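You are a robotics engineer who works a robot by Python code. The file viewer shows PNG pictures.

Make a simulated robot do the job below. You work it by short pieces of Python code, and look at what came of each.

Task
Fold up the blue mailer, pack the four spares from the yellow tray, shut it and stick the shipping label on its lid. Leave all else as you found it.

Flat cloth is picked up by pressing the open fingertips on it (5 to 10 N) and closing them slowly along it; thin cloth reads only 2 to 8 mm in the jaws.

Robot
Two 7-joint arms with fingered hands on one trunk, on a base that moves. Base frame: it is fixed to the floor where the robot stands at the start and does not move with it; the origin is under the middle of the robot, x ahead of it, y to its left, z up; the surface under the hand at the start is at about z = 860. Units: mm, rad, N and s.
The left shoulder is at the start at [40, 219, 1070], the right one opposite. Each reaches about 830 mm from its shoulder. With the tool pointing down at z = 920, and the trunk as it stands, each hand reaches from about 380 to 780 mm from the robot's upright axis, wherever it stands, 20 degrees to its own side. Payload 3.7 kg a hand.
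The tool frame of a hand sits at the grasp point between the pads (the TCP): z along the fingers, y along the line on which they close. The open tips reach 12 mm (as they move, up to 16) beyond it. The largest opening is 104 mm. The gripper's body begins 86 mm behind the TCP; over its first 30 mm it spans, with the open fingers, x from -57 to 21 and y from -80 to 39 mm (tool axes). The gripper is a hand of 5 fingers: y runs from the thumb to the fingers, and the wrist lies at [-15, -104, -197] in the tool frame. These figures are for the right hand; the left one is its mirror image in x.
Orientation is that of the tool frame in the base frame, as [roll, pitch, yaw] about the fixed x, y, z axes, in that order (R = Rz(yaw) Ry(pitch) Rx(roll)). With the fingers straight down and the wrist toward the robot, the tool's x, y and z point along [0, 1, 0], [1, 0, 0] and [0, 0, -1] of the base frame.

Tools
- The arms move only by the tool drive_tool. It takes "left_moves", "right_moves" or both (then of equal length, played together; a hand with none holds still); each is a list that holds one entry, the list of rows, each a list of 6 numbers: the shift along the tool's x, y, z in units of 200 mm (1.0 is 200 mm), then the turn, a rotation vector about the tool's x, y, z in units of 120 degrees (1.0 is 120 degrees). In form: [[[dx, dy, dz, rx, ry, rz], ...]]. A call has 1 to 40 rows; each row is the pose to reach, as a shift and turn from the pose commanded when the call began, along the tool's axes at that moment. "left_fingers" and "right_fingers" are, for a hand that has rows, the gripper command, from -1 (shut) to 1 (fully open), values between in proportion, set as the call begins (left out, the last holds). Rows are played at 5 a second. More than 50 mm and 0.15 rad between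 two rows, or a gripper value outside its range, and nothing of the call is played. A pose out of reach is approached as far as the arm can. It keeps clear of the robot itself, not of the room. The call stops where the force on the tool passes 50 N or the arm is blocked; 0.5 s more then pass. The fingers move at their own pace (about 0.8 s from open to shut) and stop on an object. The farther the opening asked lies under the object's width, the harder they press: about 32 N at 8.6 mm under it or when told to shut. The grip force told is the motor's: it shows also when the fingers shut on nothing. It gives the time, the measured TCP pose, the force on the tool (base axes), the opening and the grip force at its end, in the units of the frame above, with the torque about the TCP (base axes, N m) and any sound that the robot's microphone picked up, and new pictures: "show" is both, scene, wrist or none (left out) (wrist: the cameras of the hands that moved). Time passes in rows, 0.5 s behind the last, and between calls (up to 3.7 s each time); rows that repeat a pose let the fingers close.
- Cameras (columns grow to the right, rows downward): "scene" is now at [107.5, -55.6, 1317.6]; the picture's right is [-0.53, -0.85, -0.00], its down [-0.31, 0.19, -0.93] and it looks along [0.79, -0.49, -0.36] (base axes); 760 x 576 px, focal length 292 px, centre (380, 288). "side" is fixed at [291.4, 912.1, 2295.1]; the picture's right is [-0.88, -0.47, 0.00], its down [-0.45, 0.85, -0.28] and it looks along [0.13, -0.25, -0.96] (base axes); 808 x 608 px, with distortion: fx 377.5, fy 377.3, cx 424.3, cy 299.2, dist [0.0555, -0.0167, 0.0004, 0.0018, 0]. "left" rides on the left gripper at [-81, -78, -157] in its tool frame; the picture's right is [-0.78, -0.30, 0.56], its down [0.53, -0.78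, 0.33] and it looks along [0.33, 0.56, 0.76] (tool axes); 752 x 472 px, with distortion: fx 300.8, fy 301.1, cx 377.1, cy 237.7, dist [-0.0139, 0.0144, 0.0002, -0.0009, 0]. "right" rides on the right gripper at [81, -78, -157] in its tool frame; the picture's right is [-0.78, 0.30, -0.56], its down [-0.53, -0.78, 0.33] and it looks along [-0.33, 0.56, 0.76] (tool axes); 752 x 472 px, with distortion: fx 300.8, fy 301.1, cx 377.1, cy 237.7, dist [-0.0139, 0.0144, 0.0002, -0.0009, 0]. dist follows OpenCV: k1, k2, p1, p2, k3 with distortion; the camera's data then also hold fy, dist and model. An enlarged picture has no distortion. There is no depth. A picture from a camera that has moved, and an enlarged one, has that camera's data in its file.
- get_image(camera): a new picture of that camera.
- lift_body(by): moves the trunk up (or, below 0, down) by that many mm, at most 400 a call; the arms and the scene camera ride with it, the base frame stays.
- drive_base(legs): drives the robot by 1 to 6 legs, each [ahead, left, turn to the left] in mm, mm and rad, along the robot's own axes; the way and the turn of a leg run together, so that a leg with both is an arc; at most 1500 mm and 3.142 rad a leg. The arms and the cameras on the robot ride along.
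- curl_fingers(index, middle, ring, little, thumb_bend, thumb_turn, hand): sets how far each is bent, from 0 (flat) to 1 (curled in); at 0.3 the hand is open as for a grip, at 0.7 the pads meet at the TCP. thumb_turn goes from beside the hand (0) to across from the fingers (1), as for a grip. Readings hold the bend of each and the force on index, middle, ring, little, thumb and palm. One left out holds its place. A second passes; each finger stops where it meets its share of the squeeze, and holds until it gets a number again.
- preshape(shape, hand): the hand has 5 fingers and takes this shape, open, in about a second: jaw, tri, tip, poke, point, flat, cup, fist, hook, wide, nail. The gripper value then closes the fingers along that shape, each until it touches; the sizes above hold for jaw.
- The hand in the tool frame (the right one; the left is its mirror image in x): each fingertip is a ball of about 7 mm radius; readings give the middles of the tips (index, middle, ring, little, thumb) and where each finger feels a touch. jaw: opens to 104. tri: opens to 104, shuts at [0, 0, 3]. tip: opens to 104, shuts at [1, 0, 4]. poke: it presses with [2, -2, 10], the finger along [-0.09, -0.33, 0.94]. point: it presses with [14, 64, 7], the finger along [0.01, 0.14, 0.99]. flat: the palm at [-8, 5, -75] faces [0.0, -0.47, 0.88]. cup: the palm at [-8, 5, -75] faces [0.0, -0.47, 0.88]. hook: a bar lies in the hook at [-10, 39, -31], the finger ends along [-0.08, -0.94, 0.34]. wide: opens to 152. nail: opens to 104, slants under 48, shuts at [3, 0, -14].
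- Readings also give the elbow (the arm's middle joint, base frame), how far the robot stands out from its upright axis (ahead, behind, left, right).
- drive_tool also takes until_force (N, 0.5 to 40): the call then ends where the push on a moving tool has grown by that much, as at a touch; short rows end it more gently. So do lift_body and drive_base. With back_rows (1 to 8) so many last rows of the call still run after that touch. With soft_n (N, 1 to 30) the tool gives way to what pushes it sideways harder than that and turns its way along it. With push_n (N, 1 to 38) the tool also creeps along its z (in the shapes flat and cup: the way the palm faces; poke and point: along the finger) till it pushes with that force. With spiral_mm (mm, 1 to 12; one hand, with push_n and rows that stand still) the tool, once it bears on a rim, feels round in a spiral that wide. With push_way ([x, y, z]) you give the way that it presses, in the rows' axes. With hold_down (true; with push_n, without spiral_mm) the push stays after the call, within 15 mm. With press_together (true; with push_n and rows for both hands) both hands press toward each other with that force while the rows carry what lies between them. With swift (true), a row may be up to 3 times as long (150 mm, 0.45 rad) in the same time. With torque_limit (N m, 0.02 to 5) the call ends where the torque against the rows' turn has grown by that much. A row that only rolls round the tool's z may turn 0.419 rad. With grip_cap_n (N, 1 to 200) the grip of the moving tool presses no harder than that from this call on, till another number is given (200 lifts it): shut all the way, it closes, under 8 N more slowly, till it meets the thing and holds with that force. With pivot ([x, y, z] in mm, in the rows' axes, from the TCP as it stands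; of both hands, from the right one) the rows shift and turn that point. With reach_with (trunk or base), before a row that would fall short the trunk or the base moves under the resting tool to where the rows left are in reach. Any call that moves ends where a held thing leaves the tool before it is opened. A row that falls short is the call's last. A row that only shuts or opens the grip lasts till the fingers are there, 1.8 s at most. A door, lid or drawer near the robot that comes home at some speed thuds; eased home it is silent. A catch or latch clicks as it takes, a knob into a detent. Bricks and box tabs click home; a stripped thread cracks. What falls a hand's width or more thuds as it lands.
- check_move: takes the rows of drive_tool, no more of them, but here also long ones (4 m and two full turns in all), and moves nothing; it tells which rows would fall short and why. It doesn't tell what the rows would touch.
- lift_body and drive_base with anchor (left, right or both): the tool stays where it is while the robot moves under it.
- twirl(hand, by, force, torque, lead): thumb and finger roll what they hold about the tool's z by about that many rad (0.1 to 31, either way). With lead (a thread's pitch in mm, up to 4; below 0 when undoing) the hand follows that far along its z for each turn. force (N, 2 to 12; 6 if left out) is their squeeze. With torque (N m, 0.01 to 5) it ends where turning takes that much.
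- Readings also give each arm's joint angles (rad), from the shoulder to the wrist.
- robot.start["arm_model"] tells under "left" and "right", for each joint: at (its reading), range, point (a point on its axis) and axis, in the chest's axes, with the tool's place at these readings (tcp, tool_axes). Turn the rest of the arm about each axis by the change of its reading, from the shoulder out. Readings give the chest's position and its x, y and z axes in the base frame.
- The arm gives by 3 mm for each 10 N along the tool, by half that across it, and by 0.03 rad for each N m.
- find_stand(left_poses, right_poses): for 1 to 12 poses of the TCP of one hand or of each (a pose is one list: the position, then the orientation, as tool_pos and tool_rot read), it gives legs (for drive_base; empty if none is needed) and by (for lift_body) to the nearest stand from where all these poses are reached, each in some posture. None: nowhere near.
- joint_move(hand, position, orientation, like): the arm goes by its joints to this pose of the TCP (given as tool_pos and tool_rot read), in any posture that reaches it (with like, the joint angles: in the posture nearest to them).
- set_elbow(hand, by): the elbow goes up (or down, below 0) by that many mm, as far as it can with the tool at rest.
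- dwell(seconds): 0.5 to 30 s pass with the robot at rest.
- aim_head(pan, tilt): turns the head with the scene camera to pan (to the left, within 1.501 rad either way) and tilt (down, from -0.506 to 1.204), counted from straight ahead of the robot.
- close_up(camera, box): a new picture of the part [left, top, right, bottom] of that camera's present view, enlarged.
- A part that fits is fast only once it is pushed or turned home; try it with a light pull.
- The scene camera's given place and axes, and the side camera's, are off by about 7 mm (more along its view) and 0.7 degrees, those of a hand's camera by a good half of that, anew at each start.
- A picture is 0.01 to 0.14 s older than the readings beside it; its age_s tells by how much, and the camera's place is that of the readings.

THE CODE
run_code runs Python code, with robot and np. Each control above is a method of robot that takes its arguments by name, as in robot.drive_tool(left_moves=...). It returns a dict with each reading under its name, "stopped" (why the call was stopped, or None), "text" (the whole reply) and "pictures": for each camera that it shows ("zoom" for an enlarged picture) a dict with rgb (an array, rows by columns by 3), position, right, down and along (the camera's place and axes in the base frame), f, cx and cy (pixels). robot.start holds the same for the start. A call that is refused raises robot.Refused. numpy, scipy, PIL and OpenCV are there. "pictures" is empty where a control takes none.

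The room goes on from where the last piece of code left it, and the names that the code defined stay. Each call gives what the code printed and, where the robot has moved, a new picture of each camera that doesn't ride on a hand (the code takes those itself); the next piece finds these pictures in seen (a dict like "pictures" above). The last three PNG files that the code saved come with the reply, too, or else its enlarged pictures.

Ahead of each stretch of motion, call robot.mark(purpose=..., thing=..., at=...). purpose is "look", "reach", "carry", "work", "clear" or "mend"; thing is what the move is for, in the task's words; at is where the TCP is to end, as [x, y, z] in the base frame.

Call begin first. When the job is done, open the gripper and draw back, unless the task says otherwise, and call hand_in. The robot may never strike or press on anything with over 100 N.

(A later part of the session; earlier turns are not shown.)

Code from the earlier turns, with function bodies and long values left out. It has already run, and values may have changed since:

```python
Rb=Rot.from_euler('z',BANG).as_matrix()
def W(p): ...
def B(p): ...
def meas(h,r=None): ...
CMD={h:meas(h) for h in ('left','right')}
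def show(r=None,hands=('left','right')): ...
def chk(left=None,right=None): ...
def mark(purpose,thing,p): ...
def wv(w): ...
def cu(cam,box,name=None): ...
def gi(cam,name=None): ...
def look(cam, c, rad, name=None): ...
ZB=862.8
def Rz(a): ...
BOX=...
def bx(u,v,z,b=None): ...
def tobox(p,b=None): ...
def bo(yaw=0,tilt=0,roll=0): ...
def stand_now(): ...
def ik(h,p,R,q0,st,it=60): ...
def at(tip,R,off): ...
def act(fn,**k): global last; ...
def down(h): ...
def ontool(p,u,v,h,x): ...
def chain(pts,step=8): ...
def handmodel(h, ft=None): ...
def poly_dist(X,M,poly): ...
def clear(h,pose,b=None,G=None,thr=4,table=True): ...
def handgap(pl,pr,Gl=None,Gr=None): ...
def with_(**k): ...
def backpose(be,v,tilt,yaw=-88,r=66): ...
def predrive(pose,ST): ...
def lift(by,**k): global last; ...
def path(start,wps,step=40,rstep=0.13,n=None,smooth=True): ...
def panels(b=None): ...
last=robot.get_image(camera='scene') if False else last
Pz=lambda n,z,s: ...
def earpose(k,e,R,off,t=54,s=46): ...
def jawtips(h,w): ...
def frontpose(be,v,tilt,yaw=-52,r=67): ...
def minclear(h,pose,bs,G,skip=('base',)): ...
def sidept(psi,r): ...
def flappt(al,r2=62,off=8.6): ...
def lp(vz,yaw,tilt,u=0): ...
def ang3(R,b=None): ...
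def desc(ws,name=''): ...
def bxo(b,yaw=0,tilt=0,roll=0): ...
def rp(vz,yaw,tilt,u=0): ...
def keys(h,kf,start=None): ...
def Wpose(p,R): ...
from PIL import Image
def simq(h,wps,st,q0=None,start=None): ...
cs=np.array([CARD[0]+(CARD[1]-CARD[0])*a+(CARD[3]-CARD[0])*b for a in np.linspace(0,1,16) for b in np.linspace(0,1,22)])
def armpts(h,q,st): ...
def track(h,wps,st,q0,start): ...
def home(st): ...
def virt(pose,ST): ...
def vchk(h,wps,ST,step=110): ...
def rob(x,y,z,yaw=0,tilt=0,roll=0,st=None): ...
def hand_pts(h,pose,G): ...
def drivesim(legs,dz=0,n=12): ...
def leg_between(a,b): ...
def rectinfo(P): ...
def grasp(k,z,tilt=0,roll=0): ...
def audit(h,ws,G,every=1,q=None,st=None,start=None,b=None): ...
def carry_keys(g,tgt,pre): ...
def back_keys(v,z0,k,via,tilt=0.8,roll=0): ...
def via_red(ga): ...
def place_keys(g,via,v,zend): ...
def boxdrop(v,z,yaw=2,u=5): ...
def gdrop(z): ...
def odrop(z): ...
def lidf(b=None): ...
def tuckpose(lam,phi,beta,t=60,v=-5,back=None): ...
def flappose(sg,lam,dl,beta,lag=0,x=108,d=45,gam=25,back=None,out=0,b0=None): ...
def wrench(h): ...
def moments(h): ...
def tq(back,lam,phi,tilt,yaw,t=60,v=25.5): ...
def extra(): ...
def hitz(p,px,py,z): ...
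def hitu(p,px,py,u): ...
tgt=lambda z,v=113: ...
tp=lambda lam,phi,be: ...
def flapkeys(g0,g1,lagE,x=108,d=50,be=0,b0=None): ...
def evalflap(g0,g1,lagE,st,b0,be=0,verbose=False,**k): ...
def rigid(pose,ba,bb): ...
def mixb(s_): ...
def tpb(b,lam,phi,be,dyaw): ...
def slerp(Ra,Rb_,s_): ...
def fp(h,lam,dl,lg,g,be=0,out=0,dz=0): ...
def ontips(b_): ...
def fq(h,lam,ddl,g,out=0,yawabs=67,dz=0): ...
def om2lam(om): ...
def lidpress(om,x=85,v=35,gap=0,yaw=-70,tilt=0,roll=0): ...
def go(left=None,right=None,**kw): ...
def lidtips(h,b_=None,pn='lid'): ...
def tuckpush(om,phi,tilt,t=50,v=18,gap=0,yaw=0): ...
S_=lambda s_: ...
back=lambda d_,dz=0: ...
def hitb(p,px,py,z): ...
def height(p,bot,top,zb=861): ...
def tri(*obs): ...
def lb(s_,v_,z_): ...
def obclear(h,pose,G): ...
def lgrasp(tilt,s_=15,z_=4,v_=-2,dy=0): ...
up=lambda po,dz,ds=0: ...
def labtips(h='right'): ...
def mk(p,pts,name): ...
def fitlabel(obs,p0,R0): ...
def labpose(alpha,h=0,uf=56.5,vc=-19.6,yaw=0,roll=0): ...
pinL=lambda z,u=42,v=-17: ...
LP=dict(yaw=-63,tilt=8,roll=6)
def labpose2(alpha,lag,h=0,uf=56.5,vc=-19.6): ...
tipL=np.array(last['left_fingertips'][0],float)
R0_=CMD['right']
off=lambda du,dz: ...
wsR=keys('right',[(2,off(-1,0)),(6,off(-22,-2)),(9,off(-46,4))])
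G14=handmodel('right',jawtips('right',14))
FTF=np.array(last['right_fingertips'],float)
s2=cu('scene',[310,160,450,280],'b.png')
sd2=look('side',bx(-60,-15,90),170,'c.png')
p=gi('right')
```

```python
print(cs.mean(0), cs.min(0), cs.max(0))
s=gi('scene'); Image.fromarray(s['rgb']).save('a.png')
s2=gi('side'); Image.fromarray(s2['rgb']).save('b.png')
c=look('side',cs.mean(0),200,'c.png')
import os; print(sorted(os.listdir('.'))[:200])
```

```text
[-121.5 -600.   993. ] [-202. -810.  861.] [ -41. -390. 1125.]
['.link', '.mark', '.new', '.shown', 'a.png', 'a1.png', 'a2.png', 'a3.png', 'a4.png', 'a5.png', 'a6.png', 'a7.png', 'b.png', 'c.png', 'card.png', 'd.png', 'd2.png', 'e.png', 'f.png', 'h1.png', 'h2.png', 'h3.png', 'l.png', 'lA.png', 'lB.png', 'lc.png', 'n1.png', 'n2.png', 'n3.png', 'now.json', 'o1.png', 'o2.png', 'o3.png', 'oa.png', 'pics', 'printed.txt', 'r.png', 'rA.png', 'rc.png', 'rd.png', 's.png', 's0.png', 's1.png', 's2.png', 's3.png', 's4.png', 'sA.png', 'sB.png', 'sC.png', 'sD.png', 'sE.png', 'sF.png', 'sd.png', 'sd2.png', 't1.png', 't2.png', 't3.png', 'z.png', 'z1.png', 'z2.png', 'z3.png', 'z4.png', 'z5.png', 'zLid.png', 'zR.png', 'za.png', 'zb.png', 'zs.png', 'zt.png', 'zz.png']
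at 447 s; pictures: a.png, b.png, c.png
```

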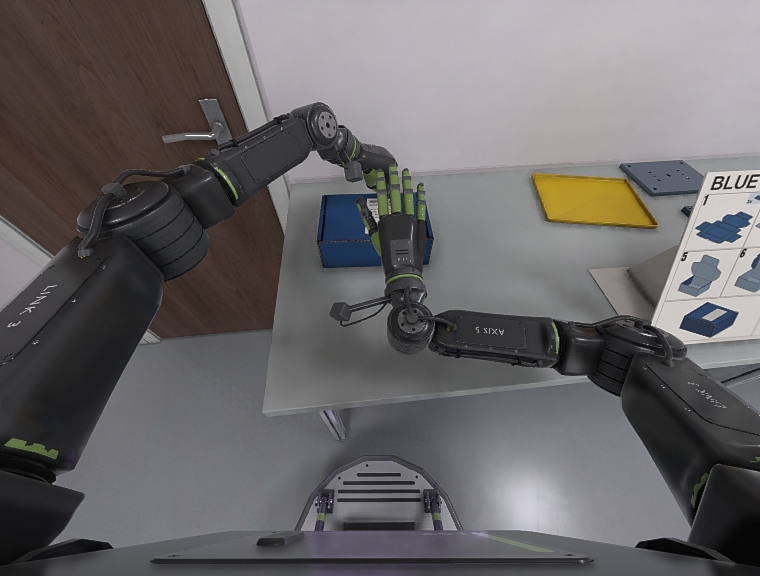

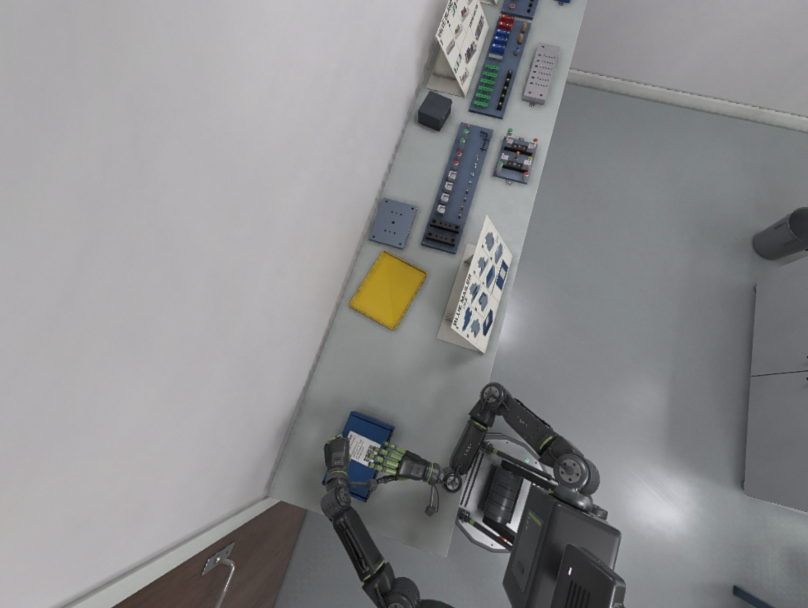

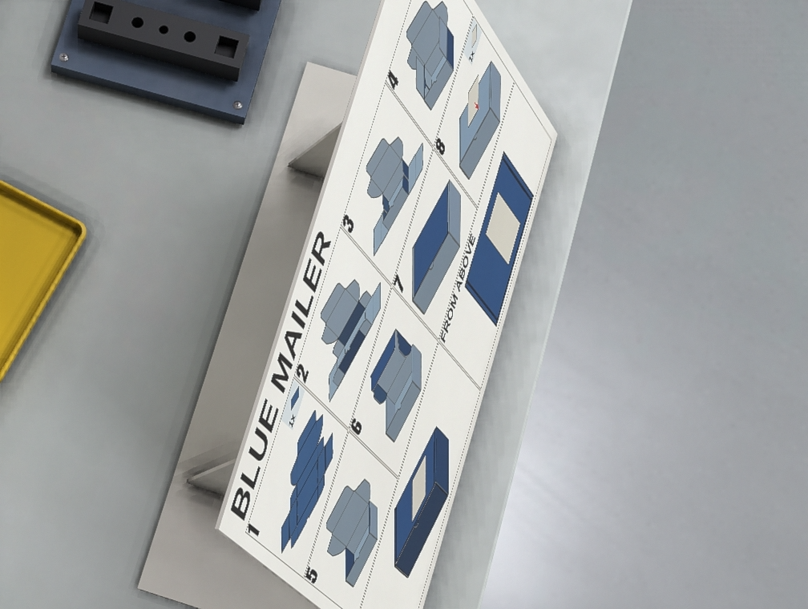

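```python
FT=np.array(last['right_fingertips'],float)
GF={}
for n,t,m in zip(['index','middle','ring','little'],FT,[(10,28,-80),(-11,30,-82),(-30,28,-82),(-47,20,-82)]):
    GF[n]=chain([(*m,11),(*((np.array(m)+t)/2),9),(*t,7)])
GF['thumb']=chain([(15,-25,-105,17),(30,5,-85,15),(38,35,-62,9),(*FT[4],7)])
GF['palm']=sum([chain([(x,15,-90,19),(x*0.6-6,-45,-128,24)]) for x in (2,-18,-38)],[])
GF['flange']=chain([(-15,-62,-142,36),(-15,-85,-172,38),(-15,-104,-197,50)],15)
GF['camera']=chain([(86,-86,-168,24),(86,-86,-169,24)])+chain([(70,-84,-166,9),(15,-75,-160,9)])
GF={k:np.array(v) for k,v in GF.items()}
GL=handmodel('left')
def flatR(u,v,z,yaw=-2,tilt=26,roll=0): return at(bx(u,v,z),bo(yaw,tilt,roll),FT[1])
for roll in(-2,0,2):
  for tilt in (22,26,30):
    w=flatR(10,-8,88,tilt=tilt,roll=roll)
    T=np.array([tobox(w[0]+w[1]@t) for t in FT])
    print(roll,tilt,T[:,2].round(1),{k:round(float((np.array([tobox(w[0]+w[1]@s[:3])[2]-s[3] for s in g])).min())) for k,g in GF.items() if k in('thumb','palm','flange','camera')})
print(T.round(0))
ml=meas('left')
for u in (0,10,20,30): print('now',u,handgap(ml,flatR(u,-8,88),GL,GF))
st=stand_now(); ql=np.array(last['left_joint angles'])
for yaw in(-63,-72,-80):
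  for (lu,lv) in ((66,-19),(66,0),(66,20),(66,35)):
    pl=at(bx(lu,lv,88),bo(yaw,8,6),tipL)
    q,e1,e2,J=ik('left',*pl,ql,st,60)
    print(yaw,lu,lv,'e',round(e1,1),'q',q.round(2),[handgap(pl,flatR(u,-8,88),GL,GF) for u in(30,40,48)])
print({k:(np.array([tobox(M[:3,:3]@np.array([*pp,0])[:3]+M[:3,3]) for pp in poly]).round(0).tolist()) for k,(M,poly) in panels().items() if k=='lid'})
```

```text
-2 22 [92.4 88.  91.2 95.1 98.9] {'thumb': 92, 'palm': 108, 'flange': 111, 'camera': 134}
-2 26 [91.7 88.  90.6 92.7 94.9] {'thumb': 88, 'palm': 100, 'flange': 97, 'camera': 118}
-2 30 [91.  88.  89.9 90.4 90.9] {'thumb': 84, 'palm': 91, 'flange': 83, 'camera': 102}
0 22 [ 93.2  88.   90.4  93.5 100.9] {'thumb': 94, 'palm': 108, 'flange': 111, 'camera': 138}
0 26 [92.5 88.  89.8 91.2 96.9] {'thumb': 90, 'palm': 101, 'flange': 97, 'camera': 122}
0 30 [91.8 88.  89.1 88.8 92.9] {'thumb': 86, 'palm': 91, 'flange': 83, 'camera': 105}
2 22 [ 94.   88.   89.7  91.9 102.9] {'thumb': 96, 'palm': 107, 'flange': 111, 'camera': 141}
2 26 [93.3 88.  89.  89.6 98.9] {'thumb': 92, 'palm': 100, 'flange': 97, 'camera': 125}
2 30 [92.6 88.  88.4 87.2 94.9] {'thumb': 88, 'palm': 90, 'flange': 82, 'camera': 108}
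[[  1.  14.  93.]
 [ 10.  -8.  88.]
 [  0. -30.  88.]
 [-26. -52.  87.]
 [-46.  51.  95.]]
now 0 (26, 'thumb', 'middle')
now 10 (17, 'thumb', 'middle')
now 20 (9, 'thumb', 'middle')
now 30 (2, 'thumb', 'middle')
-63 66 -19 e 0.0 q [ 1.47 -0.07 -1.33  0.26  1.86 -0.93 -0.98] [(19, 'thumb', 'middle'), (11, 'thumb', 'middle'), (5, 'thumb', 'middle')]
-63 66 0 e 0.0 q [ 1.45  0.03 -1.35  0.4   1.85 -0.92 -0.93] [(23, 'index', 'middle'), (14, 'index', 'middle'), (6, 'index', 'middle')]
-63 66 20 e 0.0 q [ 1.45  0.1  -1.35  0.47  1.84 -0.92 -0.91] [(31, 'index', 'index'), (21, 'index', 'index'), (13, 'index', 'index')]
-63 66 35 e 0.0 q [ 1.44  0.14 -1.35  0.52  1.85 -0.93 -0.91] [(35, 'index', 'index'), (26, 'index', 'index'), (19, 'index', 'index')]
-72 66 -19 e 18.5 q [ 1.44 -0.04 -1.26  0.3   1.87 -1.02 -1.13] [(23, 'thumb', 'middle'), (14, 'index', 'middle'), (7, 'index', 'middle')]
-72 66 0 e 14.2 q [ 1.44 -0.   -1.26  0.3   1.88 -1.04 -1.15] [(23, 'index', 'middle'), (14, 'index', 'middle'), (7, 'index', 'middle')]
-72 66 20 e 10.9 q [ 1.45  0.03 -1.26  0.31  1.9  -1.06 -1.18] [(31, 'index', 'index'), (21, 'index', 'index'), (13, 'index', 'index')]
-72 66 35 e 9.8 q [ 1.44  0.07 -1.26  0.34  1.91 -1.07 -1.19] [(34, 'index', 'index'), (26, 'index', 'index'), (19, 'index', 'index')]
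-80 66 -19 e 34.5 q [ 1.43 -0.03 -1.24  0.3   1.91 -1.1  -1.26] [(24, 'index', 'middle'), (14, 'index', 'middle'), (7, 'index', 'middle')]
-80 66 0 e 30.8 q [ 1.44  0.   -1.24  0.31  1.92 -1.13 -1.29] [(23, 'index', 'middle'), (14, 'index', 'middle'), (7, 'index', 'middle')]
-80 66 20 e 29.6 q [ 1.43  0.05 -1.24  0.34  1.93 -1.14 -1.29] [(31, 'index', 'index'), (21, 'index', 'index'), (13, 'index', 'index')]
-80 66 35 e 24.5 q [ 1.43  0.09 -1.23  0.37  1.92 -1.14 -1.3 ] [(34, 'index', 'index'), (25, 'index', 'index'), (19, 'index', 'index')]
{'lid': [[78.0, -107.0, 79.0], [-73.0, -107.0, 79.0], [-73.0, 107.0, 79.0], [78.0, 107.0, 79.0]]}
at 447 s; pictures: none, as the robot has not moved
```

```python
pL=lambda u,v,z: at(bx(u,v,z),bo(-60,8,6),tipL)
wl=keys('left',[(2,at(bx(43,-17,97),bo(-63,8,6),tipL)),(5,pL(60,27,97)),(8,pL(62,33,87))])
fr=lambda u,z: flatR(u,-8,z,yaw=-2,tilt=28,roll=-1)
wr=keys('right',[(5,flatR(10,-8,135,tilt=38)),(8,fr(42,100))])
for a,b in zip(wl,wr): print(handgap(a,b,GL,GF), {k:round(float((np.array([tobox(b[0]+b[1]@s[:3])[2]-s[3] for s in g])).min())) for k,g in GF.items() if k in('thumb','palm','flange','camera')})
chk(wl,wr)
stroke=[fr(u,88) for u in np.linspace(44,-50,8)]
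chk(None,wr+stroke)
q=audit('right',wr+stroke,GF,every=2)
```

```text
(29, 'camera', 'index') {'thumb': 128, 'palm': 116, 'flange': 78, 'camera': 103}
(33, 'palm', 'middle') {'thumb': 124, 'palm': 115, 'flange': 86, 'camera': 108}
(30, 'thumb', 'index') {'thumb': 120, 'palm': 114, 'flange': 93, 'camera': 112}
(37, 'thumb', 'index') {'thumb': 117, 'palm': 113, 'flange': 99, 'camera': 116}
(39, 'index', 'middle') {'thumb': 113, 'palm': 112, 'flange': 101, 'camera': 118}
(34, 'index', 'index') {'thumb': 110, 'palm': 111, 'flange': 101, 'camera': 120}
(26, 'index', 'index') {'thumb': 106, 'palm': 110, 'flange': 101, 'camera': 122}
(18, 'index', 'index') {'thumb': 99, 'palm': 109, 'flange': 102, 'camera': 124}
every row is in reach
left fingertips at the last pose, as now bent (base frame): [[481.0, 1194.0, 950.0], [498.0, 1202.0, 952.0], [511.0, 1210.0, 956.0], [521.0, 1218.0, 970.0], [493.0, 1190.0, 957.0]]
right fingertips at the last pose, as now bent (base frame): [[455.0, 1171.0, 966.0], [467.0, 1150.0, 963.0], [460.0, 1127.0, 965.0], [438.0, 1101.0, 966.0], [404.0, 1200.0, 969.0]]
every row is in reach
right fingertips at the last pose, as now bent (base frame): [[364.0, 1158.0, 954.0], [376.0, 1137.0, 951.0], [369.0, 1114.0, 953.0], [347.0, 1088.0, 954.0], [313.0, 1187.0, 957.0]]
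 1 [ 59.  65. 972.] hand-box 88 front arm-box 115 hand-card 407 arm-card 150  m 0.62/6 e0 elbow [-250. -216.  994.]
 3 [ 69.  78. 946.] hand-box 63 front arm-box 101 hand-card 424 arm-card 163  m 0.61/6 e0 elbow [-240. -196.  994.]
 5 [ 81.  83. 926.] hand-box 43 lid arm-box 83 hand-card 431 arm-card 171  m 0.62/6 e0 elbow [-231. -184.  998.]
 7 [ 94.  83. 910.] hand-box 23 lid arm-box 64 hand-card 430 arm-card 177  m 0.65/6 e0 elbow [-223. -176. 1005.]
 9 [103.  81. 892.] hand-box 1 lid arm-box 46 hand-card 429 arm-card 181  m 0.64/2 e0 elbow [-221. -171. 1004.]
11 [ 76.  83. 892.] hand-box 1 lid arm-box 70 hand-card 431 arm-card 175  m 0.62/6 e0 elbow [-229. -178.  998.]
13 [ 50.  85. 892.] hand-box 1 lid arm-box 95 hand-card 433 arm-card 172  m 0.55/6 e0 elbow [-236. -184.  991.]
15 [ 23.  87. 892.] hand-box 1 lid arm-box 120 hand-card 436 arm-card 169  m 0.48/6 e0 elbow [-243. -188.  984.]
16 [  9.  87. 892.] hand-box 1 lid arm-box 133 hand-card 435 arm-card 169  m 0.44/6 e0 elbow [-247. -189.  981.]
at 447 s; pictures: scene, side
```

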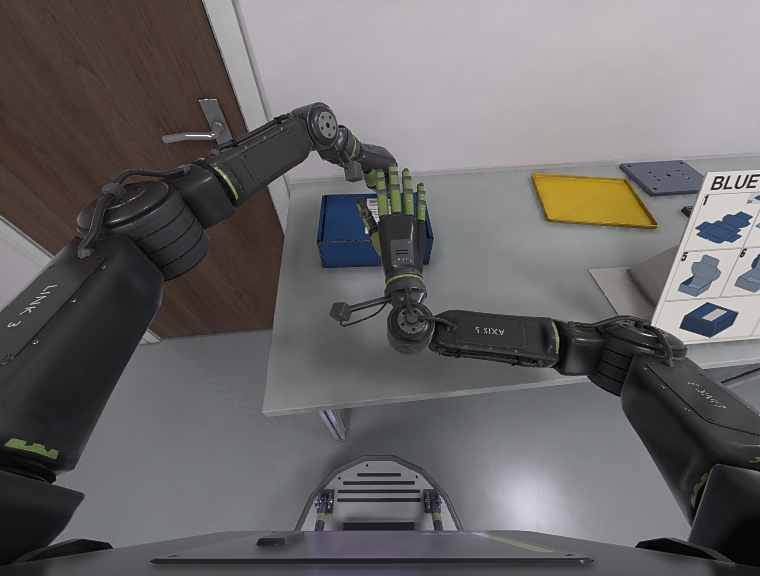

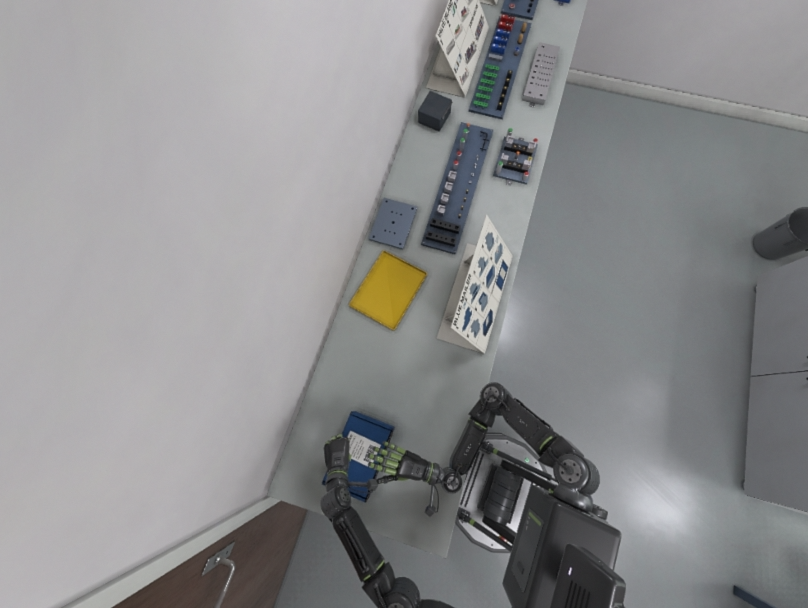

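```python
fr=lambda u,z: flatR(u,-9-u*0.047,z,yaw=-2.5,tilt=28,roll=-1)
wr=keys('right',[(5,flatR(10,-9,135,tilt=38)),(8,fr(44,98))])
mark('reach','shipping label on the lid of the blue mailer',wr[-1][0])
go(left=wl,right=wr,quiet=True)
mark('work','hold the blue mailer down by its lid',CMD['left'][0])
go(left=[CMD['left']]*5,push_n=15,hold_down=True,push_way=down('left'))
show()
a=cu('scene',[280,140,480,300],'a.png')
b=look('side',bx(0,-15,90),160,'b.png')
p=gi('left'); Image.fromarray(p['rgb']).save('c.png')
print([tobox(B(t)).round(0) for t in [W(meas('right')[0]+meas('right')[1]@t) for t in np.array(last['right_fingertips'])]])
```

```text
t 450.8 stopped: None chest z 1179.5 []
  left p [211.14 104.16 954.2 ] err [ 0.   -1.46 10.16] 0.5 F [-0.21  0.96 15.7 ] w 0.1 elbow [-109.07  361.53 1141.7 ] ff [28.5, 0.0, 0.0, 0.1, 0.1, 0.1]
     q [1.426, 0.216, -1.367, 0.693, 1.761, -0.866, -0.74]
  TEXT: left joints allow a turn about the tool's z of: [0.175, -1.92]
t 450.8 stopped: None chest z 1179.5 []
  left p [211.14 104.16 954.2 ] err [ 0.   -1.46 10.16] 0.5 F [-0.21  0.96 15.7 ] w 0.1 elbow [-109.07  361.53 1141.7 ] ff [28.5, 0.0, 0.0, 0.1, 0.1, 0.1]
     q [1.426, 0.216, -1.367, 0.693, 1.761, -0.866, -0.74]
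  right p [104.06  81.24 902.1 ] err [ 1.37  2.28 -0.25] 0.1 F [ 0.43  0.11 -0.1 ] w 95.8 elbow [-215.56 -169.42 1006.6 ] ff [0.0, 0.0, 0.1, 0.0, 0.0, 0.0]
     q [0.965, 0.234, -1.3, 1.606, -0.106, -1.342, 1.316]
  TEXT: left joints allow a turn about the tool's z of: [0.175, -1.92]
[array([ 36.,  13., 106.]), array([ 48.,  -8., 107.]), array([ 37., -30., 107.]), array([ 11., -51., 108.]), array([ -8.,  44., 106.])]
at 451 s; pictures: scene, side, a.png, b.png, c.png
```

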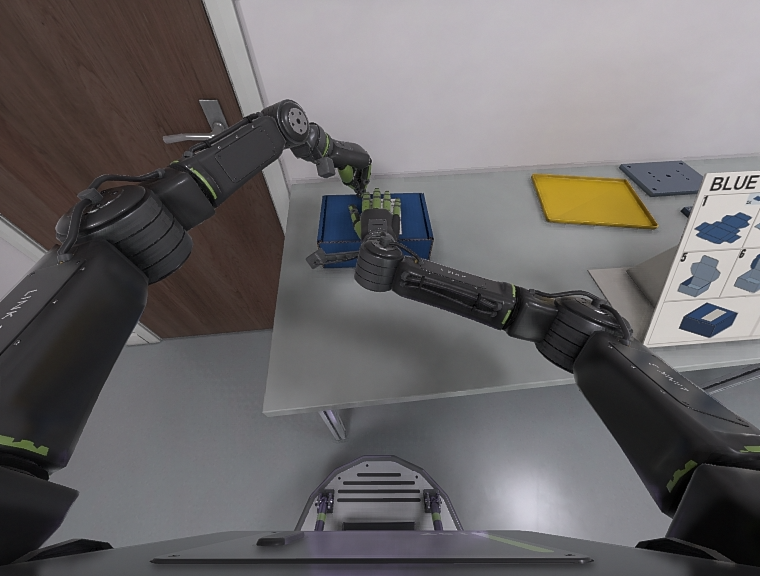

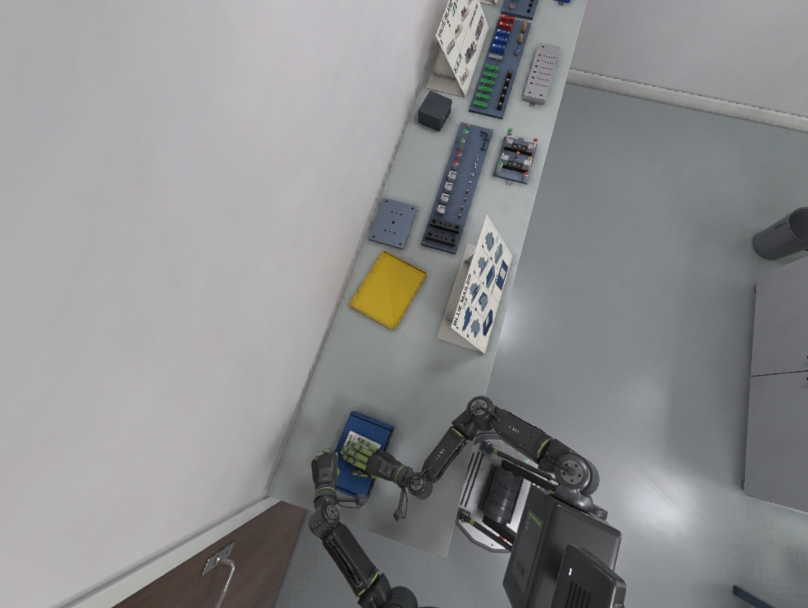

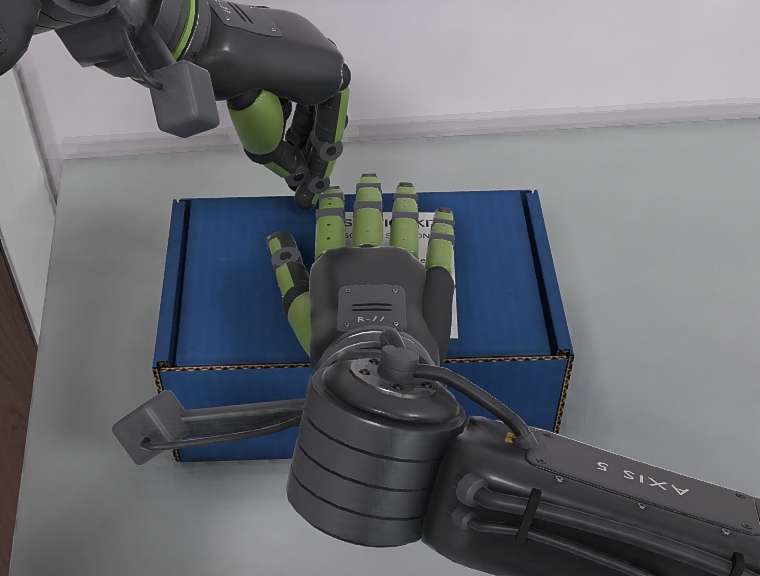

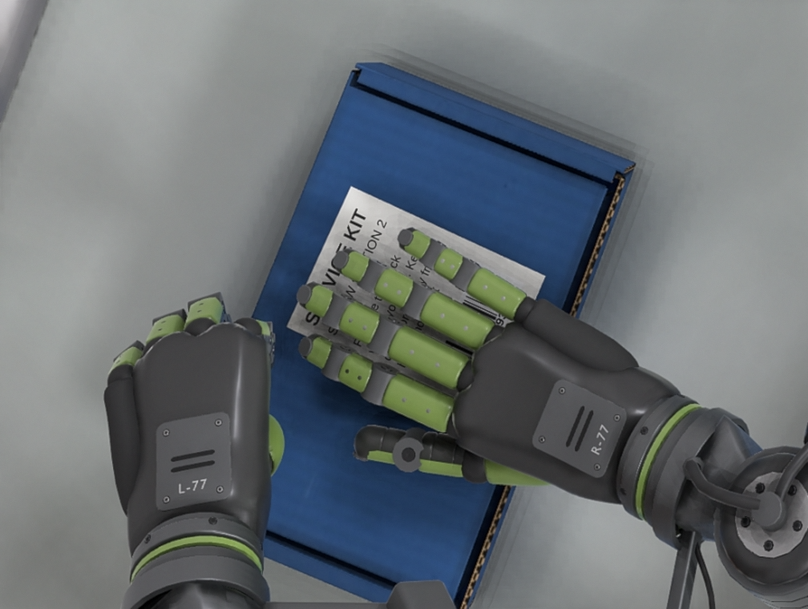

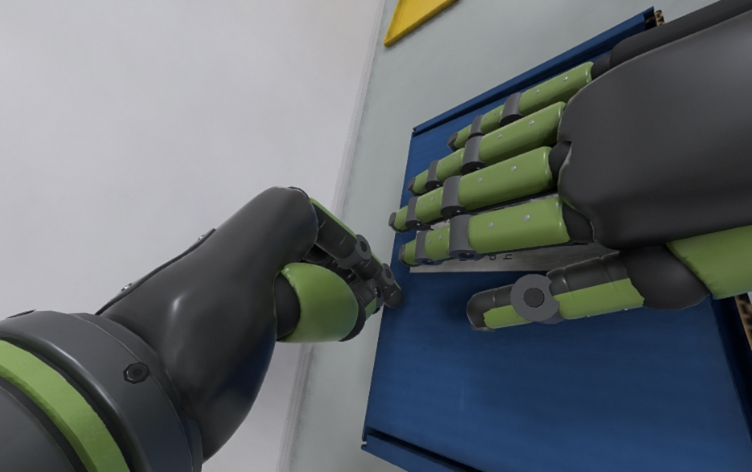

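```python
FT=np.array(last['right_fingertips'],float); print(FT,last['right_bend'])
fr=lambda u,z: flatR(u,-11.5-u*0.047,z,yaw=-2.5,tilt=25,roll=0)
w=fr(46,88); print(np.array([tobox(w[0]+w[1]@t) for t in FT]).round(1))
ws=keys('right',[(2,fr(46,96)),(6,fr(46,83))])
mark('work','press the shipping label down',w[0])
go(right=ws,until_force=4)
print(np.array([tobox(meas('right')[0]+meas('right')[1]@t) for t in np.array(last['right_fingertips'])]).round(1), last['right_touch'])
show()
```

```text
[[ 10.7  96.2 -25. ]
 [-10.5 107.6 -19.6]
 [-32.9  98.3 -23.8]
 [-54.9  76.4 -36. ]
 [ 39.8  55.4 -46.5]] [0.01, 0.0, 0.0, 0.0, 0.7, 0.0]
[[ 34.3   8.1  88.1]
 [ 46.  -13.7  88. ]
 [ 34.8 -35.6  87.9]
 [  8.9 -56.5  89.7]
 [-10.4  39.1  90.3]]
t 452.5 stopped: None chest z 1179.5 []
  right p [ 98.21  78.17 883.9 ] err [-0.26  0.42  1.18] 0.4 F [ 0.01 -0.92  1.8 ] w 95.8 elbow [-222.66 -177.94 1003.9 ] ff [1.3, 1.1, 0.3, 0.1, 0.0, 0.1]
     q [0.937, 0.244, -1.288, 1.597, -0.08, -1.318, 1.318]
  TEXT: right joints allow a turn about the tool's z of: [1.396, -1.222]
[[ 34.5   9.2  85.9]
 [ 45.4 -13.9  86.3]
 [ 34.3 -35.8  86.3]
 [  8.4 -56.1  86.1]
 [-11.1  39.5  86.9]] [[11.2, 95.2, -20.5], [-10.9, 104.9, -16.0], None, None, None]
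t 452.5 stopped: None chest z 1179.5 []
  left p [210.9 104.  954.2] err [-0.23 -1.61 10.16] 0.3 F [ 0.01  1.53 15.4 ] w 0.1 elbow [-109.07  361.53 1141.7 ] ff [29.4, 0.0, 0.0, 0.0, 0.0, 0.1]
     q [1.426, 0.216, -1.367, 0.691, 1.763, -0.866, -0.742]
  right p [ 98.21  78.17 883.9 ] err [-0.26  0.42  1.18] 0.4 F [ 0.01 -0.92  1.8 ] w 95.8 elbow [-222.66 -177.94 1003.9 ] ff [1.3, 1.1, 0.3, 0.1, 0.0, 0.1]
     q [0.937, 0.244, -1.288, 1.597, -0.08, -1.318, 1.318]
  TEXT: right joints allow a turn about the tool's z of: [1.396, -1.222]
at 453 s; pictures: scene, side
```

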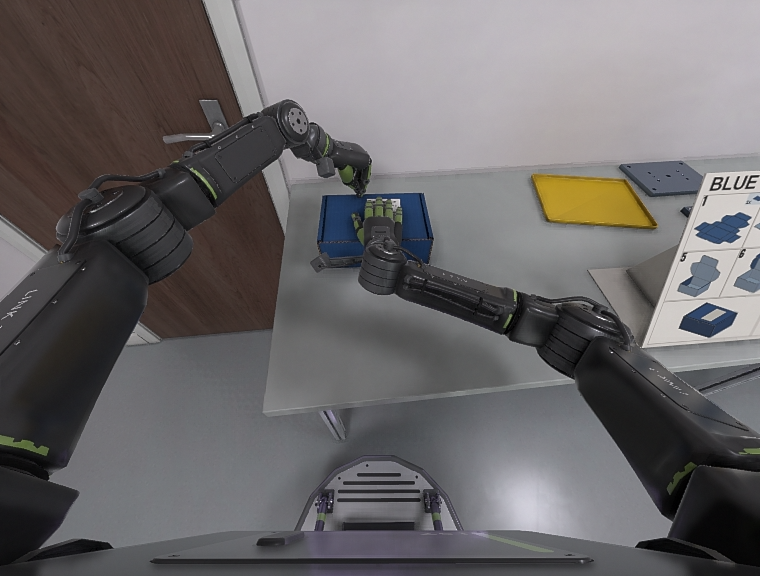

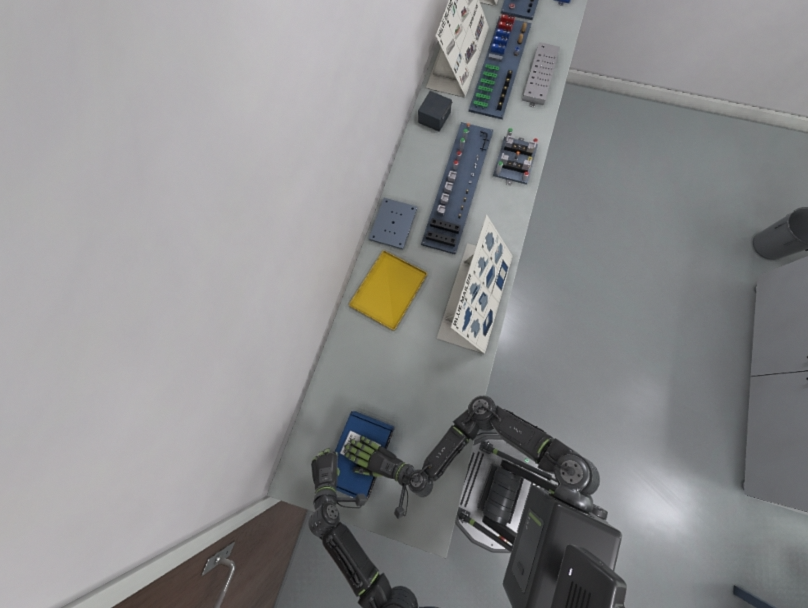

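```python
z0=83
fs=lambda u: flatR(u,-11.5-u*0.047,z0,yaw=-2.5,tilt=22,roll=0)
ws=keys('right',[(3,fs(46)),(5,fs(46)),(12,fs(6))])
mark('work','smooth the shipping label onto the lid',ws[-1][0])
go(right=ws,push_n=12,push_way=down('right'),quiet=True)
show()
print(np.array([tobox(meas('right')[0]+meas('right')[1]@t) for t in np.array(last['right_fingertips'])]).round(1), last['right_touch'])
a=cu('scene',[280,140,480,300],'a.png')
b=look('side',bx(0,-15,90),160,'b.png')
```

```text
t 455.4 stopped: None chest z 1181.5 []
  left p [209.23 103.33 952.4 ] err [-1.91 -2.28  8.36] 0.4 F [-2.46  1.43 15.  ] w 0.1 elbow [-110.26  360.24 1135.  ] ff [28.7, 0.0, 0.1, 0.1, 0.0, 0.0]
     q [1.426, 0.213, -1.365, 0.688, 1.765, -0.869, -0.744]
  right p [ 59.15  83.4  885.9 ] err [4.17 0.56 9.74] 1.9 F [ 5.34 -1.32 12.9 ] w 95.8 elbow [-236.52 -183.11  988.2 ] ff [4.0, 6.0, 2.9, 0.1, 0.0, 0.0]
     q [0.888, 0.267, -1.288, 1.738, -0.096, -1.433, 1.311]
  TEXT: right joints allow a turn about the tool's z of: [1.222, -1.396]
[[ -4.2  12.7  84.1]
 [  6.  -10.4  84.5]
 [ -4.9 -32.6  84.4]
 [-29.3 -53.3  86.9]
 [-48.8  42.3  88.1]] [[12.5, 94.0, -19.9], [-10.7, 105.4, -14.5], [-32.6, 94.7, -19.4], None, None]
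at 455 s; pictures: scene, side, a.png, b.png
```

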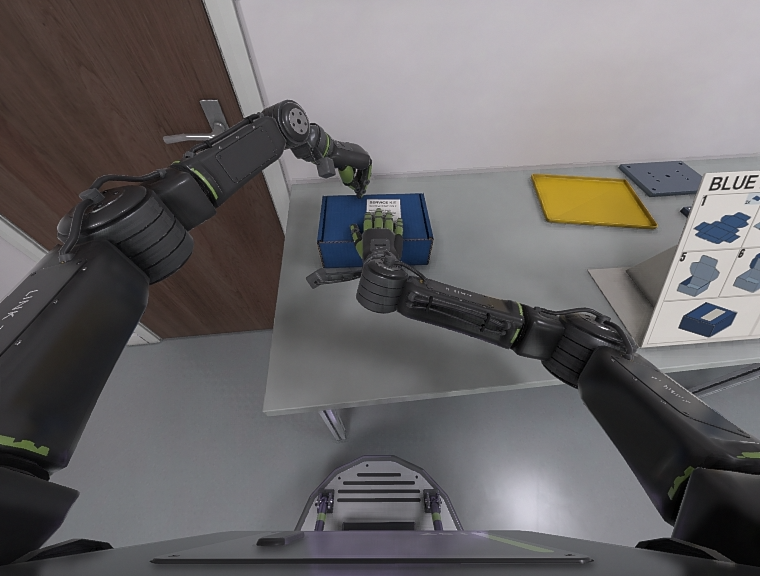

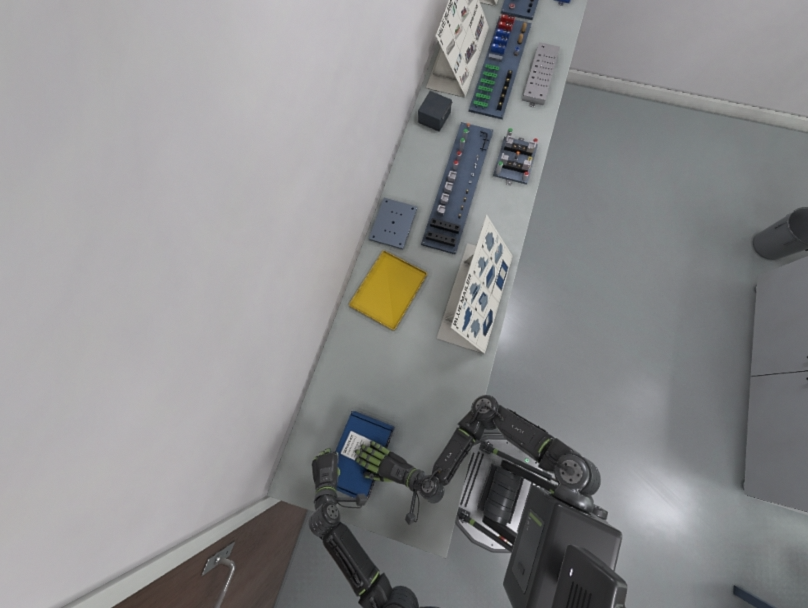

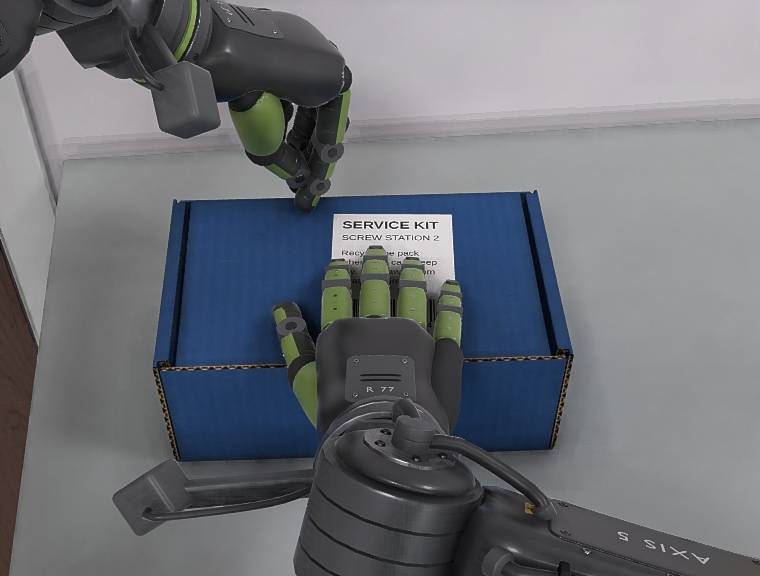

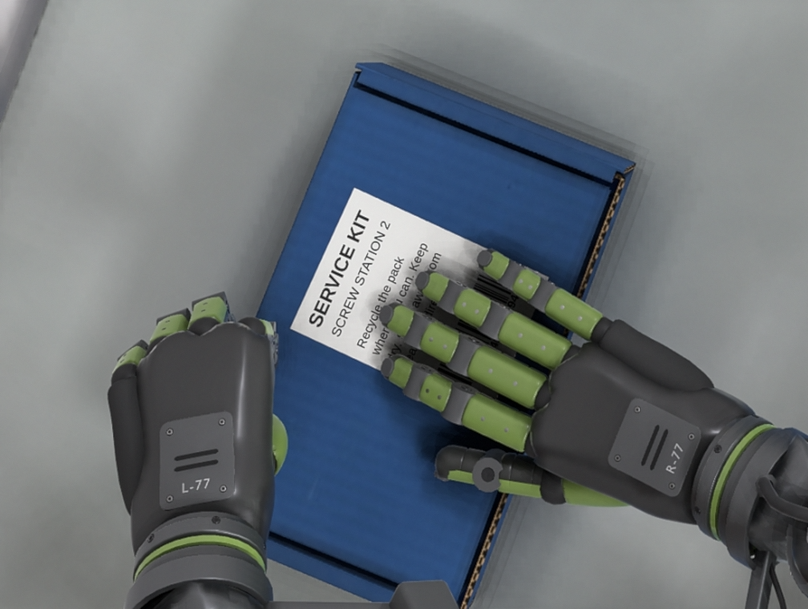

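```python
p0,R0=CMD['right']
d=Rz(BOX['th'])@np.array([-51,-1.5,0.])
ws=[(p0+d*k/8,R0) for k in range(1,9)]+[(p0+d,R0)]
mark('work','smooth the shipping label onto the lid',ws[-1][0])
go(right=ws,push_n=12,push_way=down('right'),quiet=True)
show()
print(np.array([tobox(meas('right')[0]+meas('right')[1]@t) for t in np.array(last['right_fingertips'])]).round(1), last['right_touch'])
a=cu('scene',[280,140,480,300],'a.png')
b=look('side',bx(0,-15,90),160,'b.png')
```

```text
t 457.7 stopped: None chest z 1181.5 []
  left p [209.11 103.25 952.3 ] err [-2.02 -2.36  8.26] 0.4 F [-2.98  0.42 13.5 ] w 0.1 elbow [-110.85  359.34 1142.1 ] ff [28.2, 0.0, 0.0, 0.0, 0.0, 0.0]
     q [1.426, 0.213, -1.365, 0.686, 1.765, -0.871, -0.745]
  right p [  6.37  85.57 883.9 ] err [1.95 0.67 8.39] 1.8 F [ 2.82 -0.18 12.  ] w 0.0 elbow [-251.49 -186.31  974.  ] ff [2.5, 6.3, 1.5, 0.2, 0.0, 0.1]
     q [0.819, 0.298, -1.314, 1.915, -0.159, -1.562, 1.323]
  TEXT: right joints allow a turn about the tool's z of: [1.047, -4.538]
[[ -56.7   10.    81.7]
 [ -46.2  -10.6   82.2]
 [ -56.7  -33.5   82.8]
 [ -81.8  -54.5   84.8]
 [-101.6   41.1   86.1]] [[10.5, 93.5, -20.1], [-10.6, 104.6, -15.5], [-32.5, 95.8, -19.4], None, None]
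at 458 s; pictures: scene, side, a.png, b.png
```

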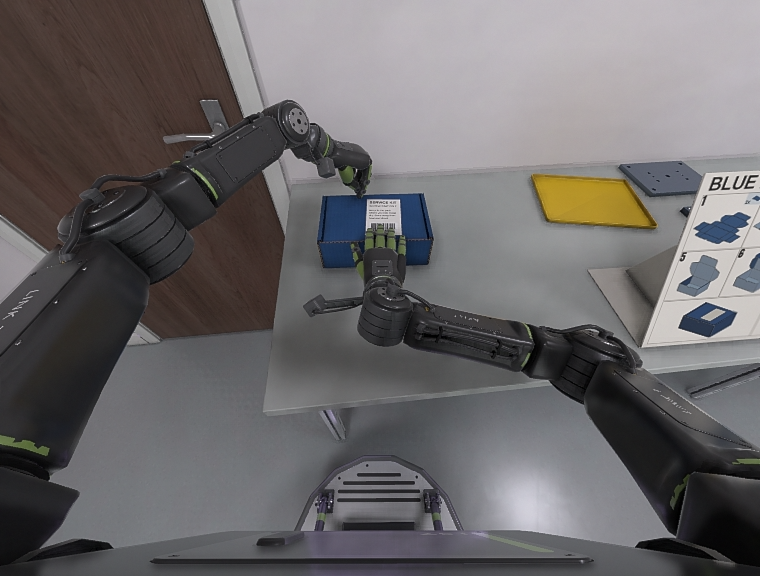

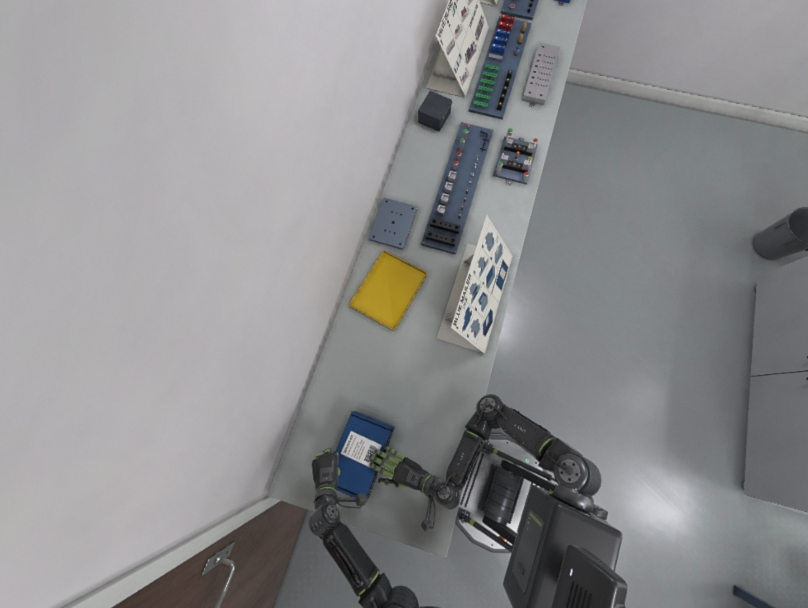

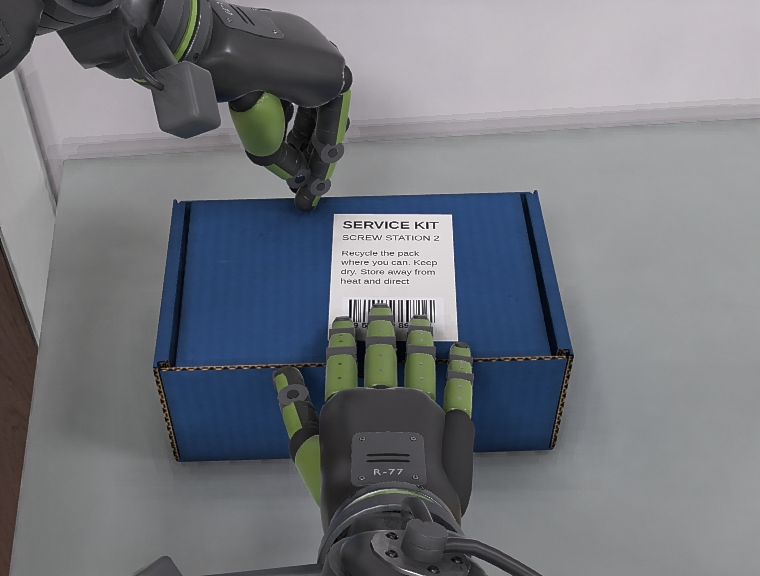

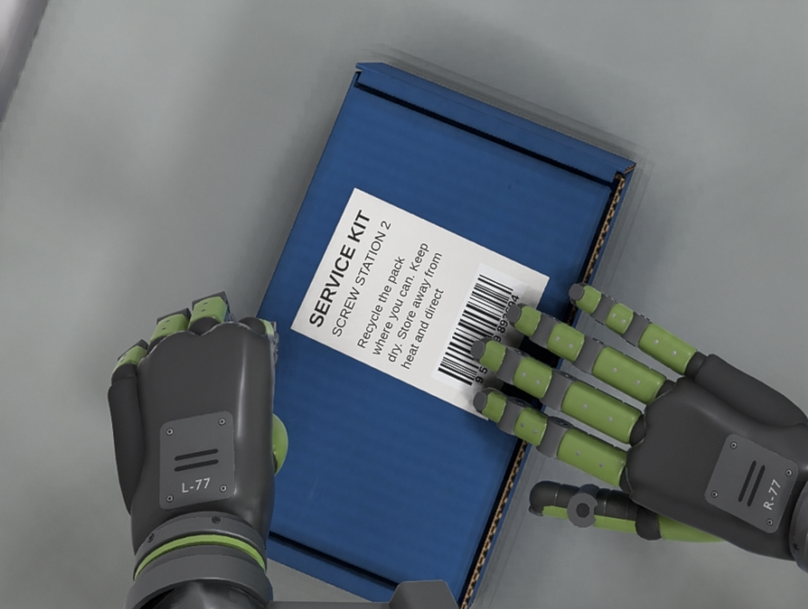

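```python
f2=lambda u,z: flatR(u,-32.5-u*0.047,z,yaw=-2.5,tilt=22,roll=0)
ws=keys('right',[(2,flatR(-42,-13,99,yaw=-2.5,tilt=22)),(5,f2(30,101)),(7,f2(49,92)),(9,f2(50,83))])
print(min(handgap(meas('left'),w_,GL,GF) for w_ in ws))
mark('reach','far right end of the shipping label',ws[-1][0])
go(right=ws,quiet=True)
print(Rb.T@np.array(last['right_contact_force']),last['right_finger forces'])
p0,R0=CMD['right']
d=f2(-48,83)[0]-f2(50,83)[0]
s=np.array([0,0,0,0.03,0.09,0.17,0.26,0.35,0.44,0.53,0.62,0.71,0.80,0.88,0.95,1,1])
ws=[(p0+d*k,R0) for k in s]
mark('work','smooth the shipping label onto the lid',ws[-1][0])
go(right=ws,push_n=12,push_way=down('right'),quiet=True)
show()
print(np.array([tobox(meas('right')[0]+meas('right')[1]@t) for t in np.array(last['right_fingertips'])]).round(1), last['right_touch'])
a=cu('scene',[280,140,480,300],'a.png')
b=look('side',bx(0,-15,90),160,'b.png')
```

```text
(35, 'index', 'index')
[-1.3  -0.34  2.4 ] [1.0, 1.2, 0.5, 0.1, 0.0, 0.1]
t 463.8 stopped: None chest z 1178.2 []
  left p [209.2 101.7 954.1] err [-1.94 -3.91 10.06] 0.4 F [-3.44  1.13 14.6 ] w 0.1 elbow [-110.85  359.34 1142.1 ] ff [28.5, 0.0, 0.0, 0.0, 0.0, 0.0]
     q [1.428, 0.213, -1.365, 0.686, 1.765, -0.873, -0.742]
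  right p [  2.53  66.76 885.1 ] err [ 2.35 -1.1  10.65] 2.0 F [ 4.89 -1.03 11.6 ] w 0.0 elbow [-262.54 -203.92  966.4 ] ff [4.3, 5.3, 2.4, 0.0, 0.0, 0.1]
     q [0.775, 0.347, -1.267, 1.962, -0.175, -1.546, 1.286]
  TEXT: right joints allow a turn about the tool's z of: [1.047, -4.538]
[[ -59.6   -9.1   84.2]
 [ -49.8  -30.7   84.6]
 [ -59.7  -51.5   82.7]
 [ -84.8  -73.5   86.2]
 [-104.4   22.    87.4]] [[10.5, 93.4, -18.7], [-10.9, 104.1, -14.8], [-31.9, 94.5, -19.1], None, None]
at 464 s; pictures: scene, side, a.png, b.png
```

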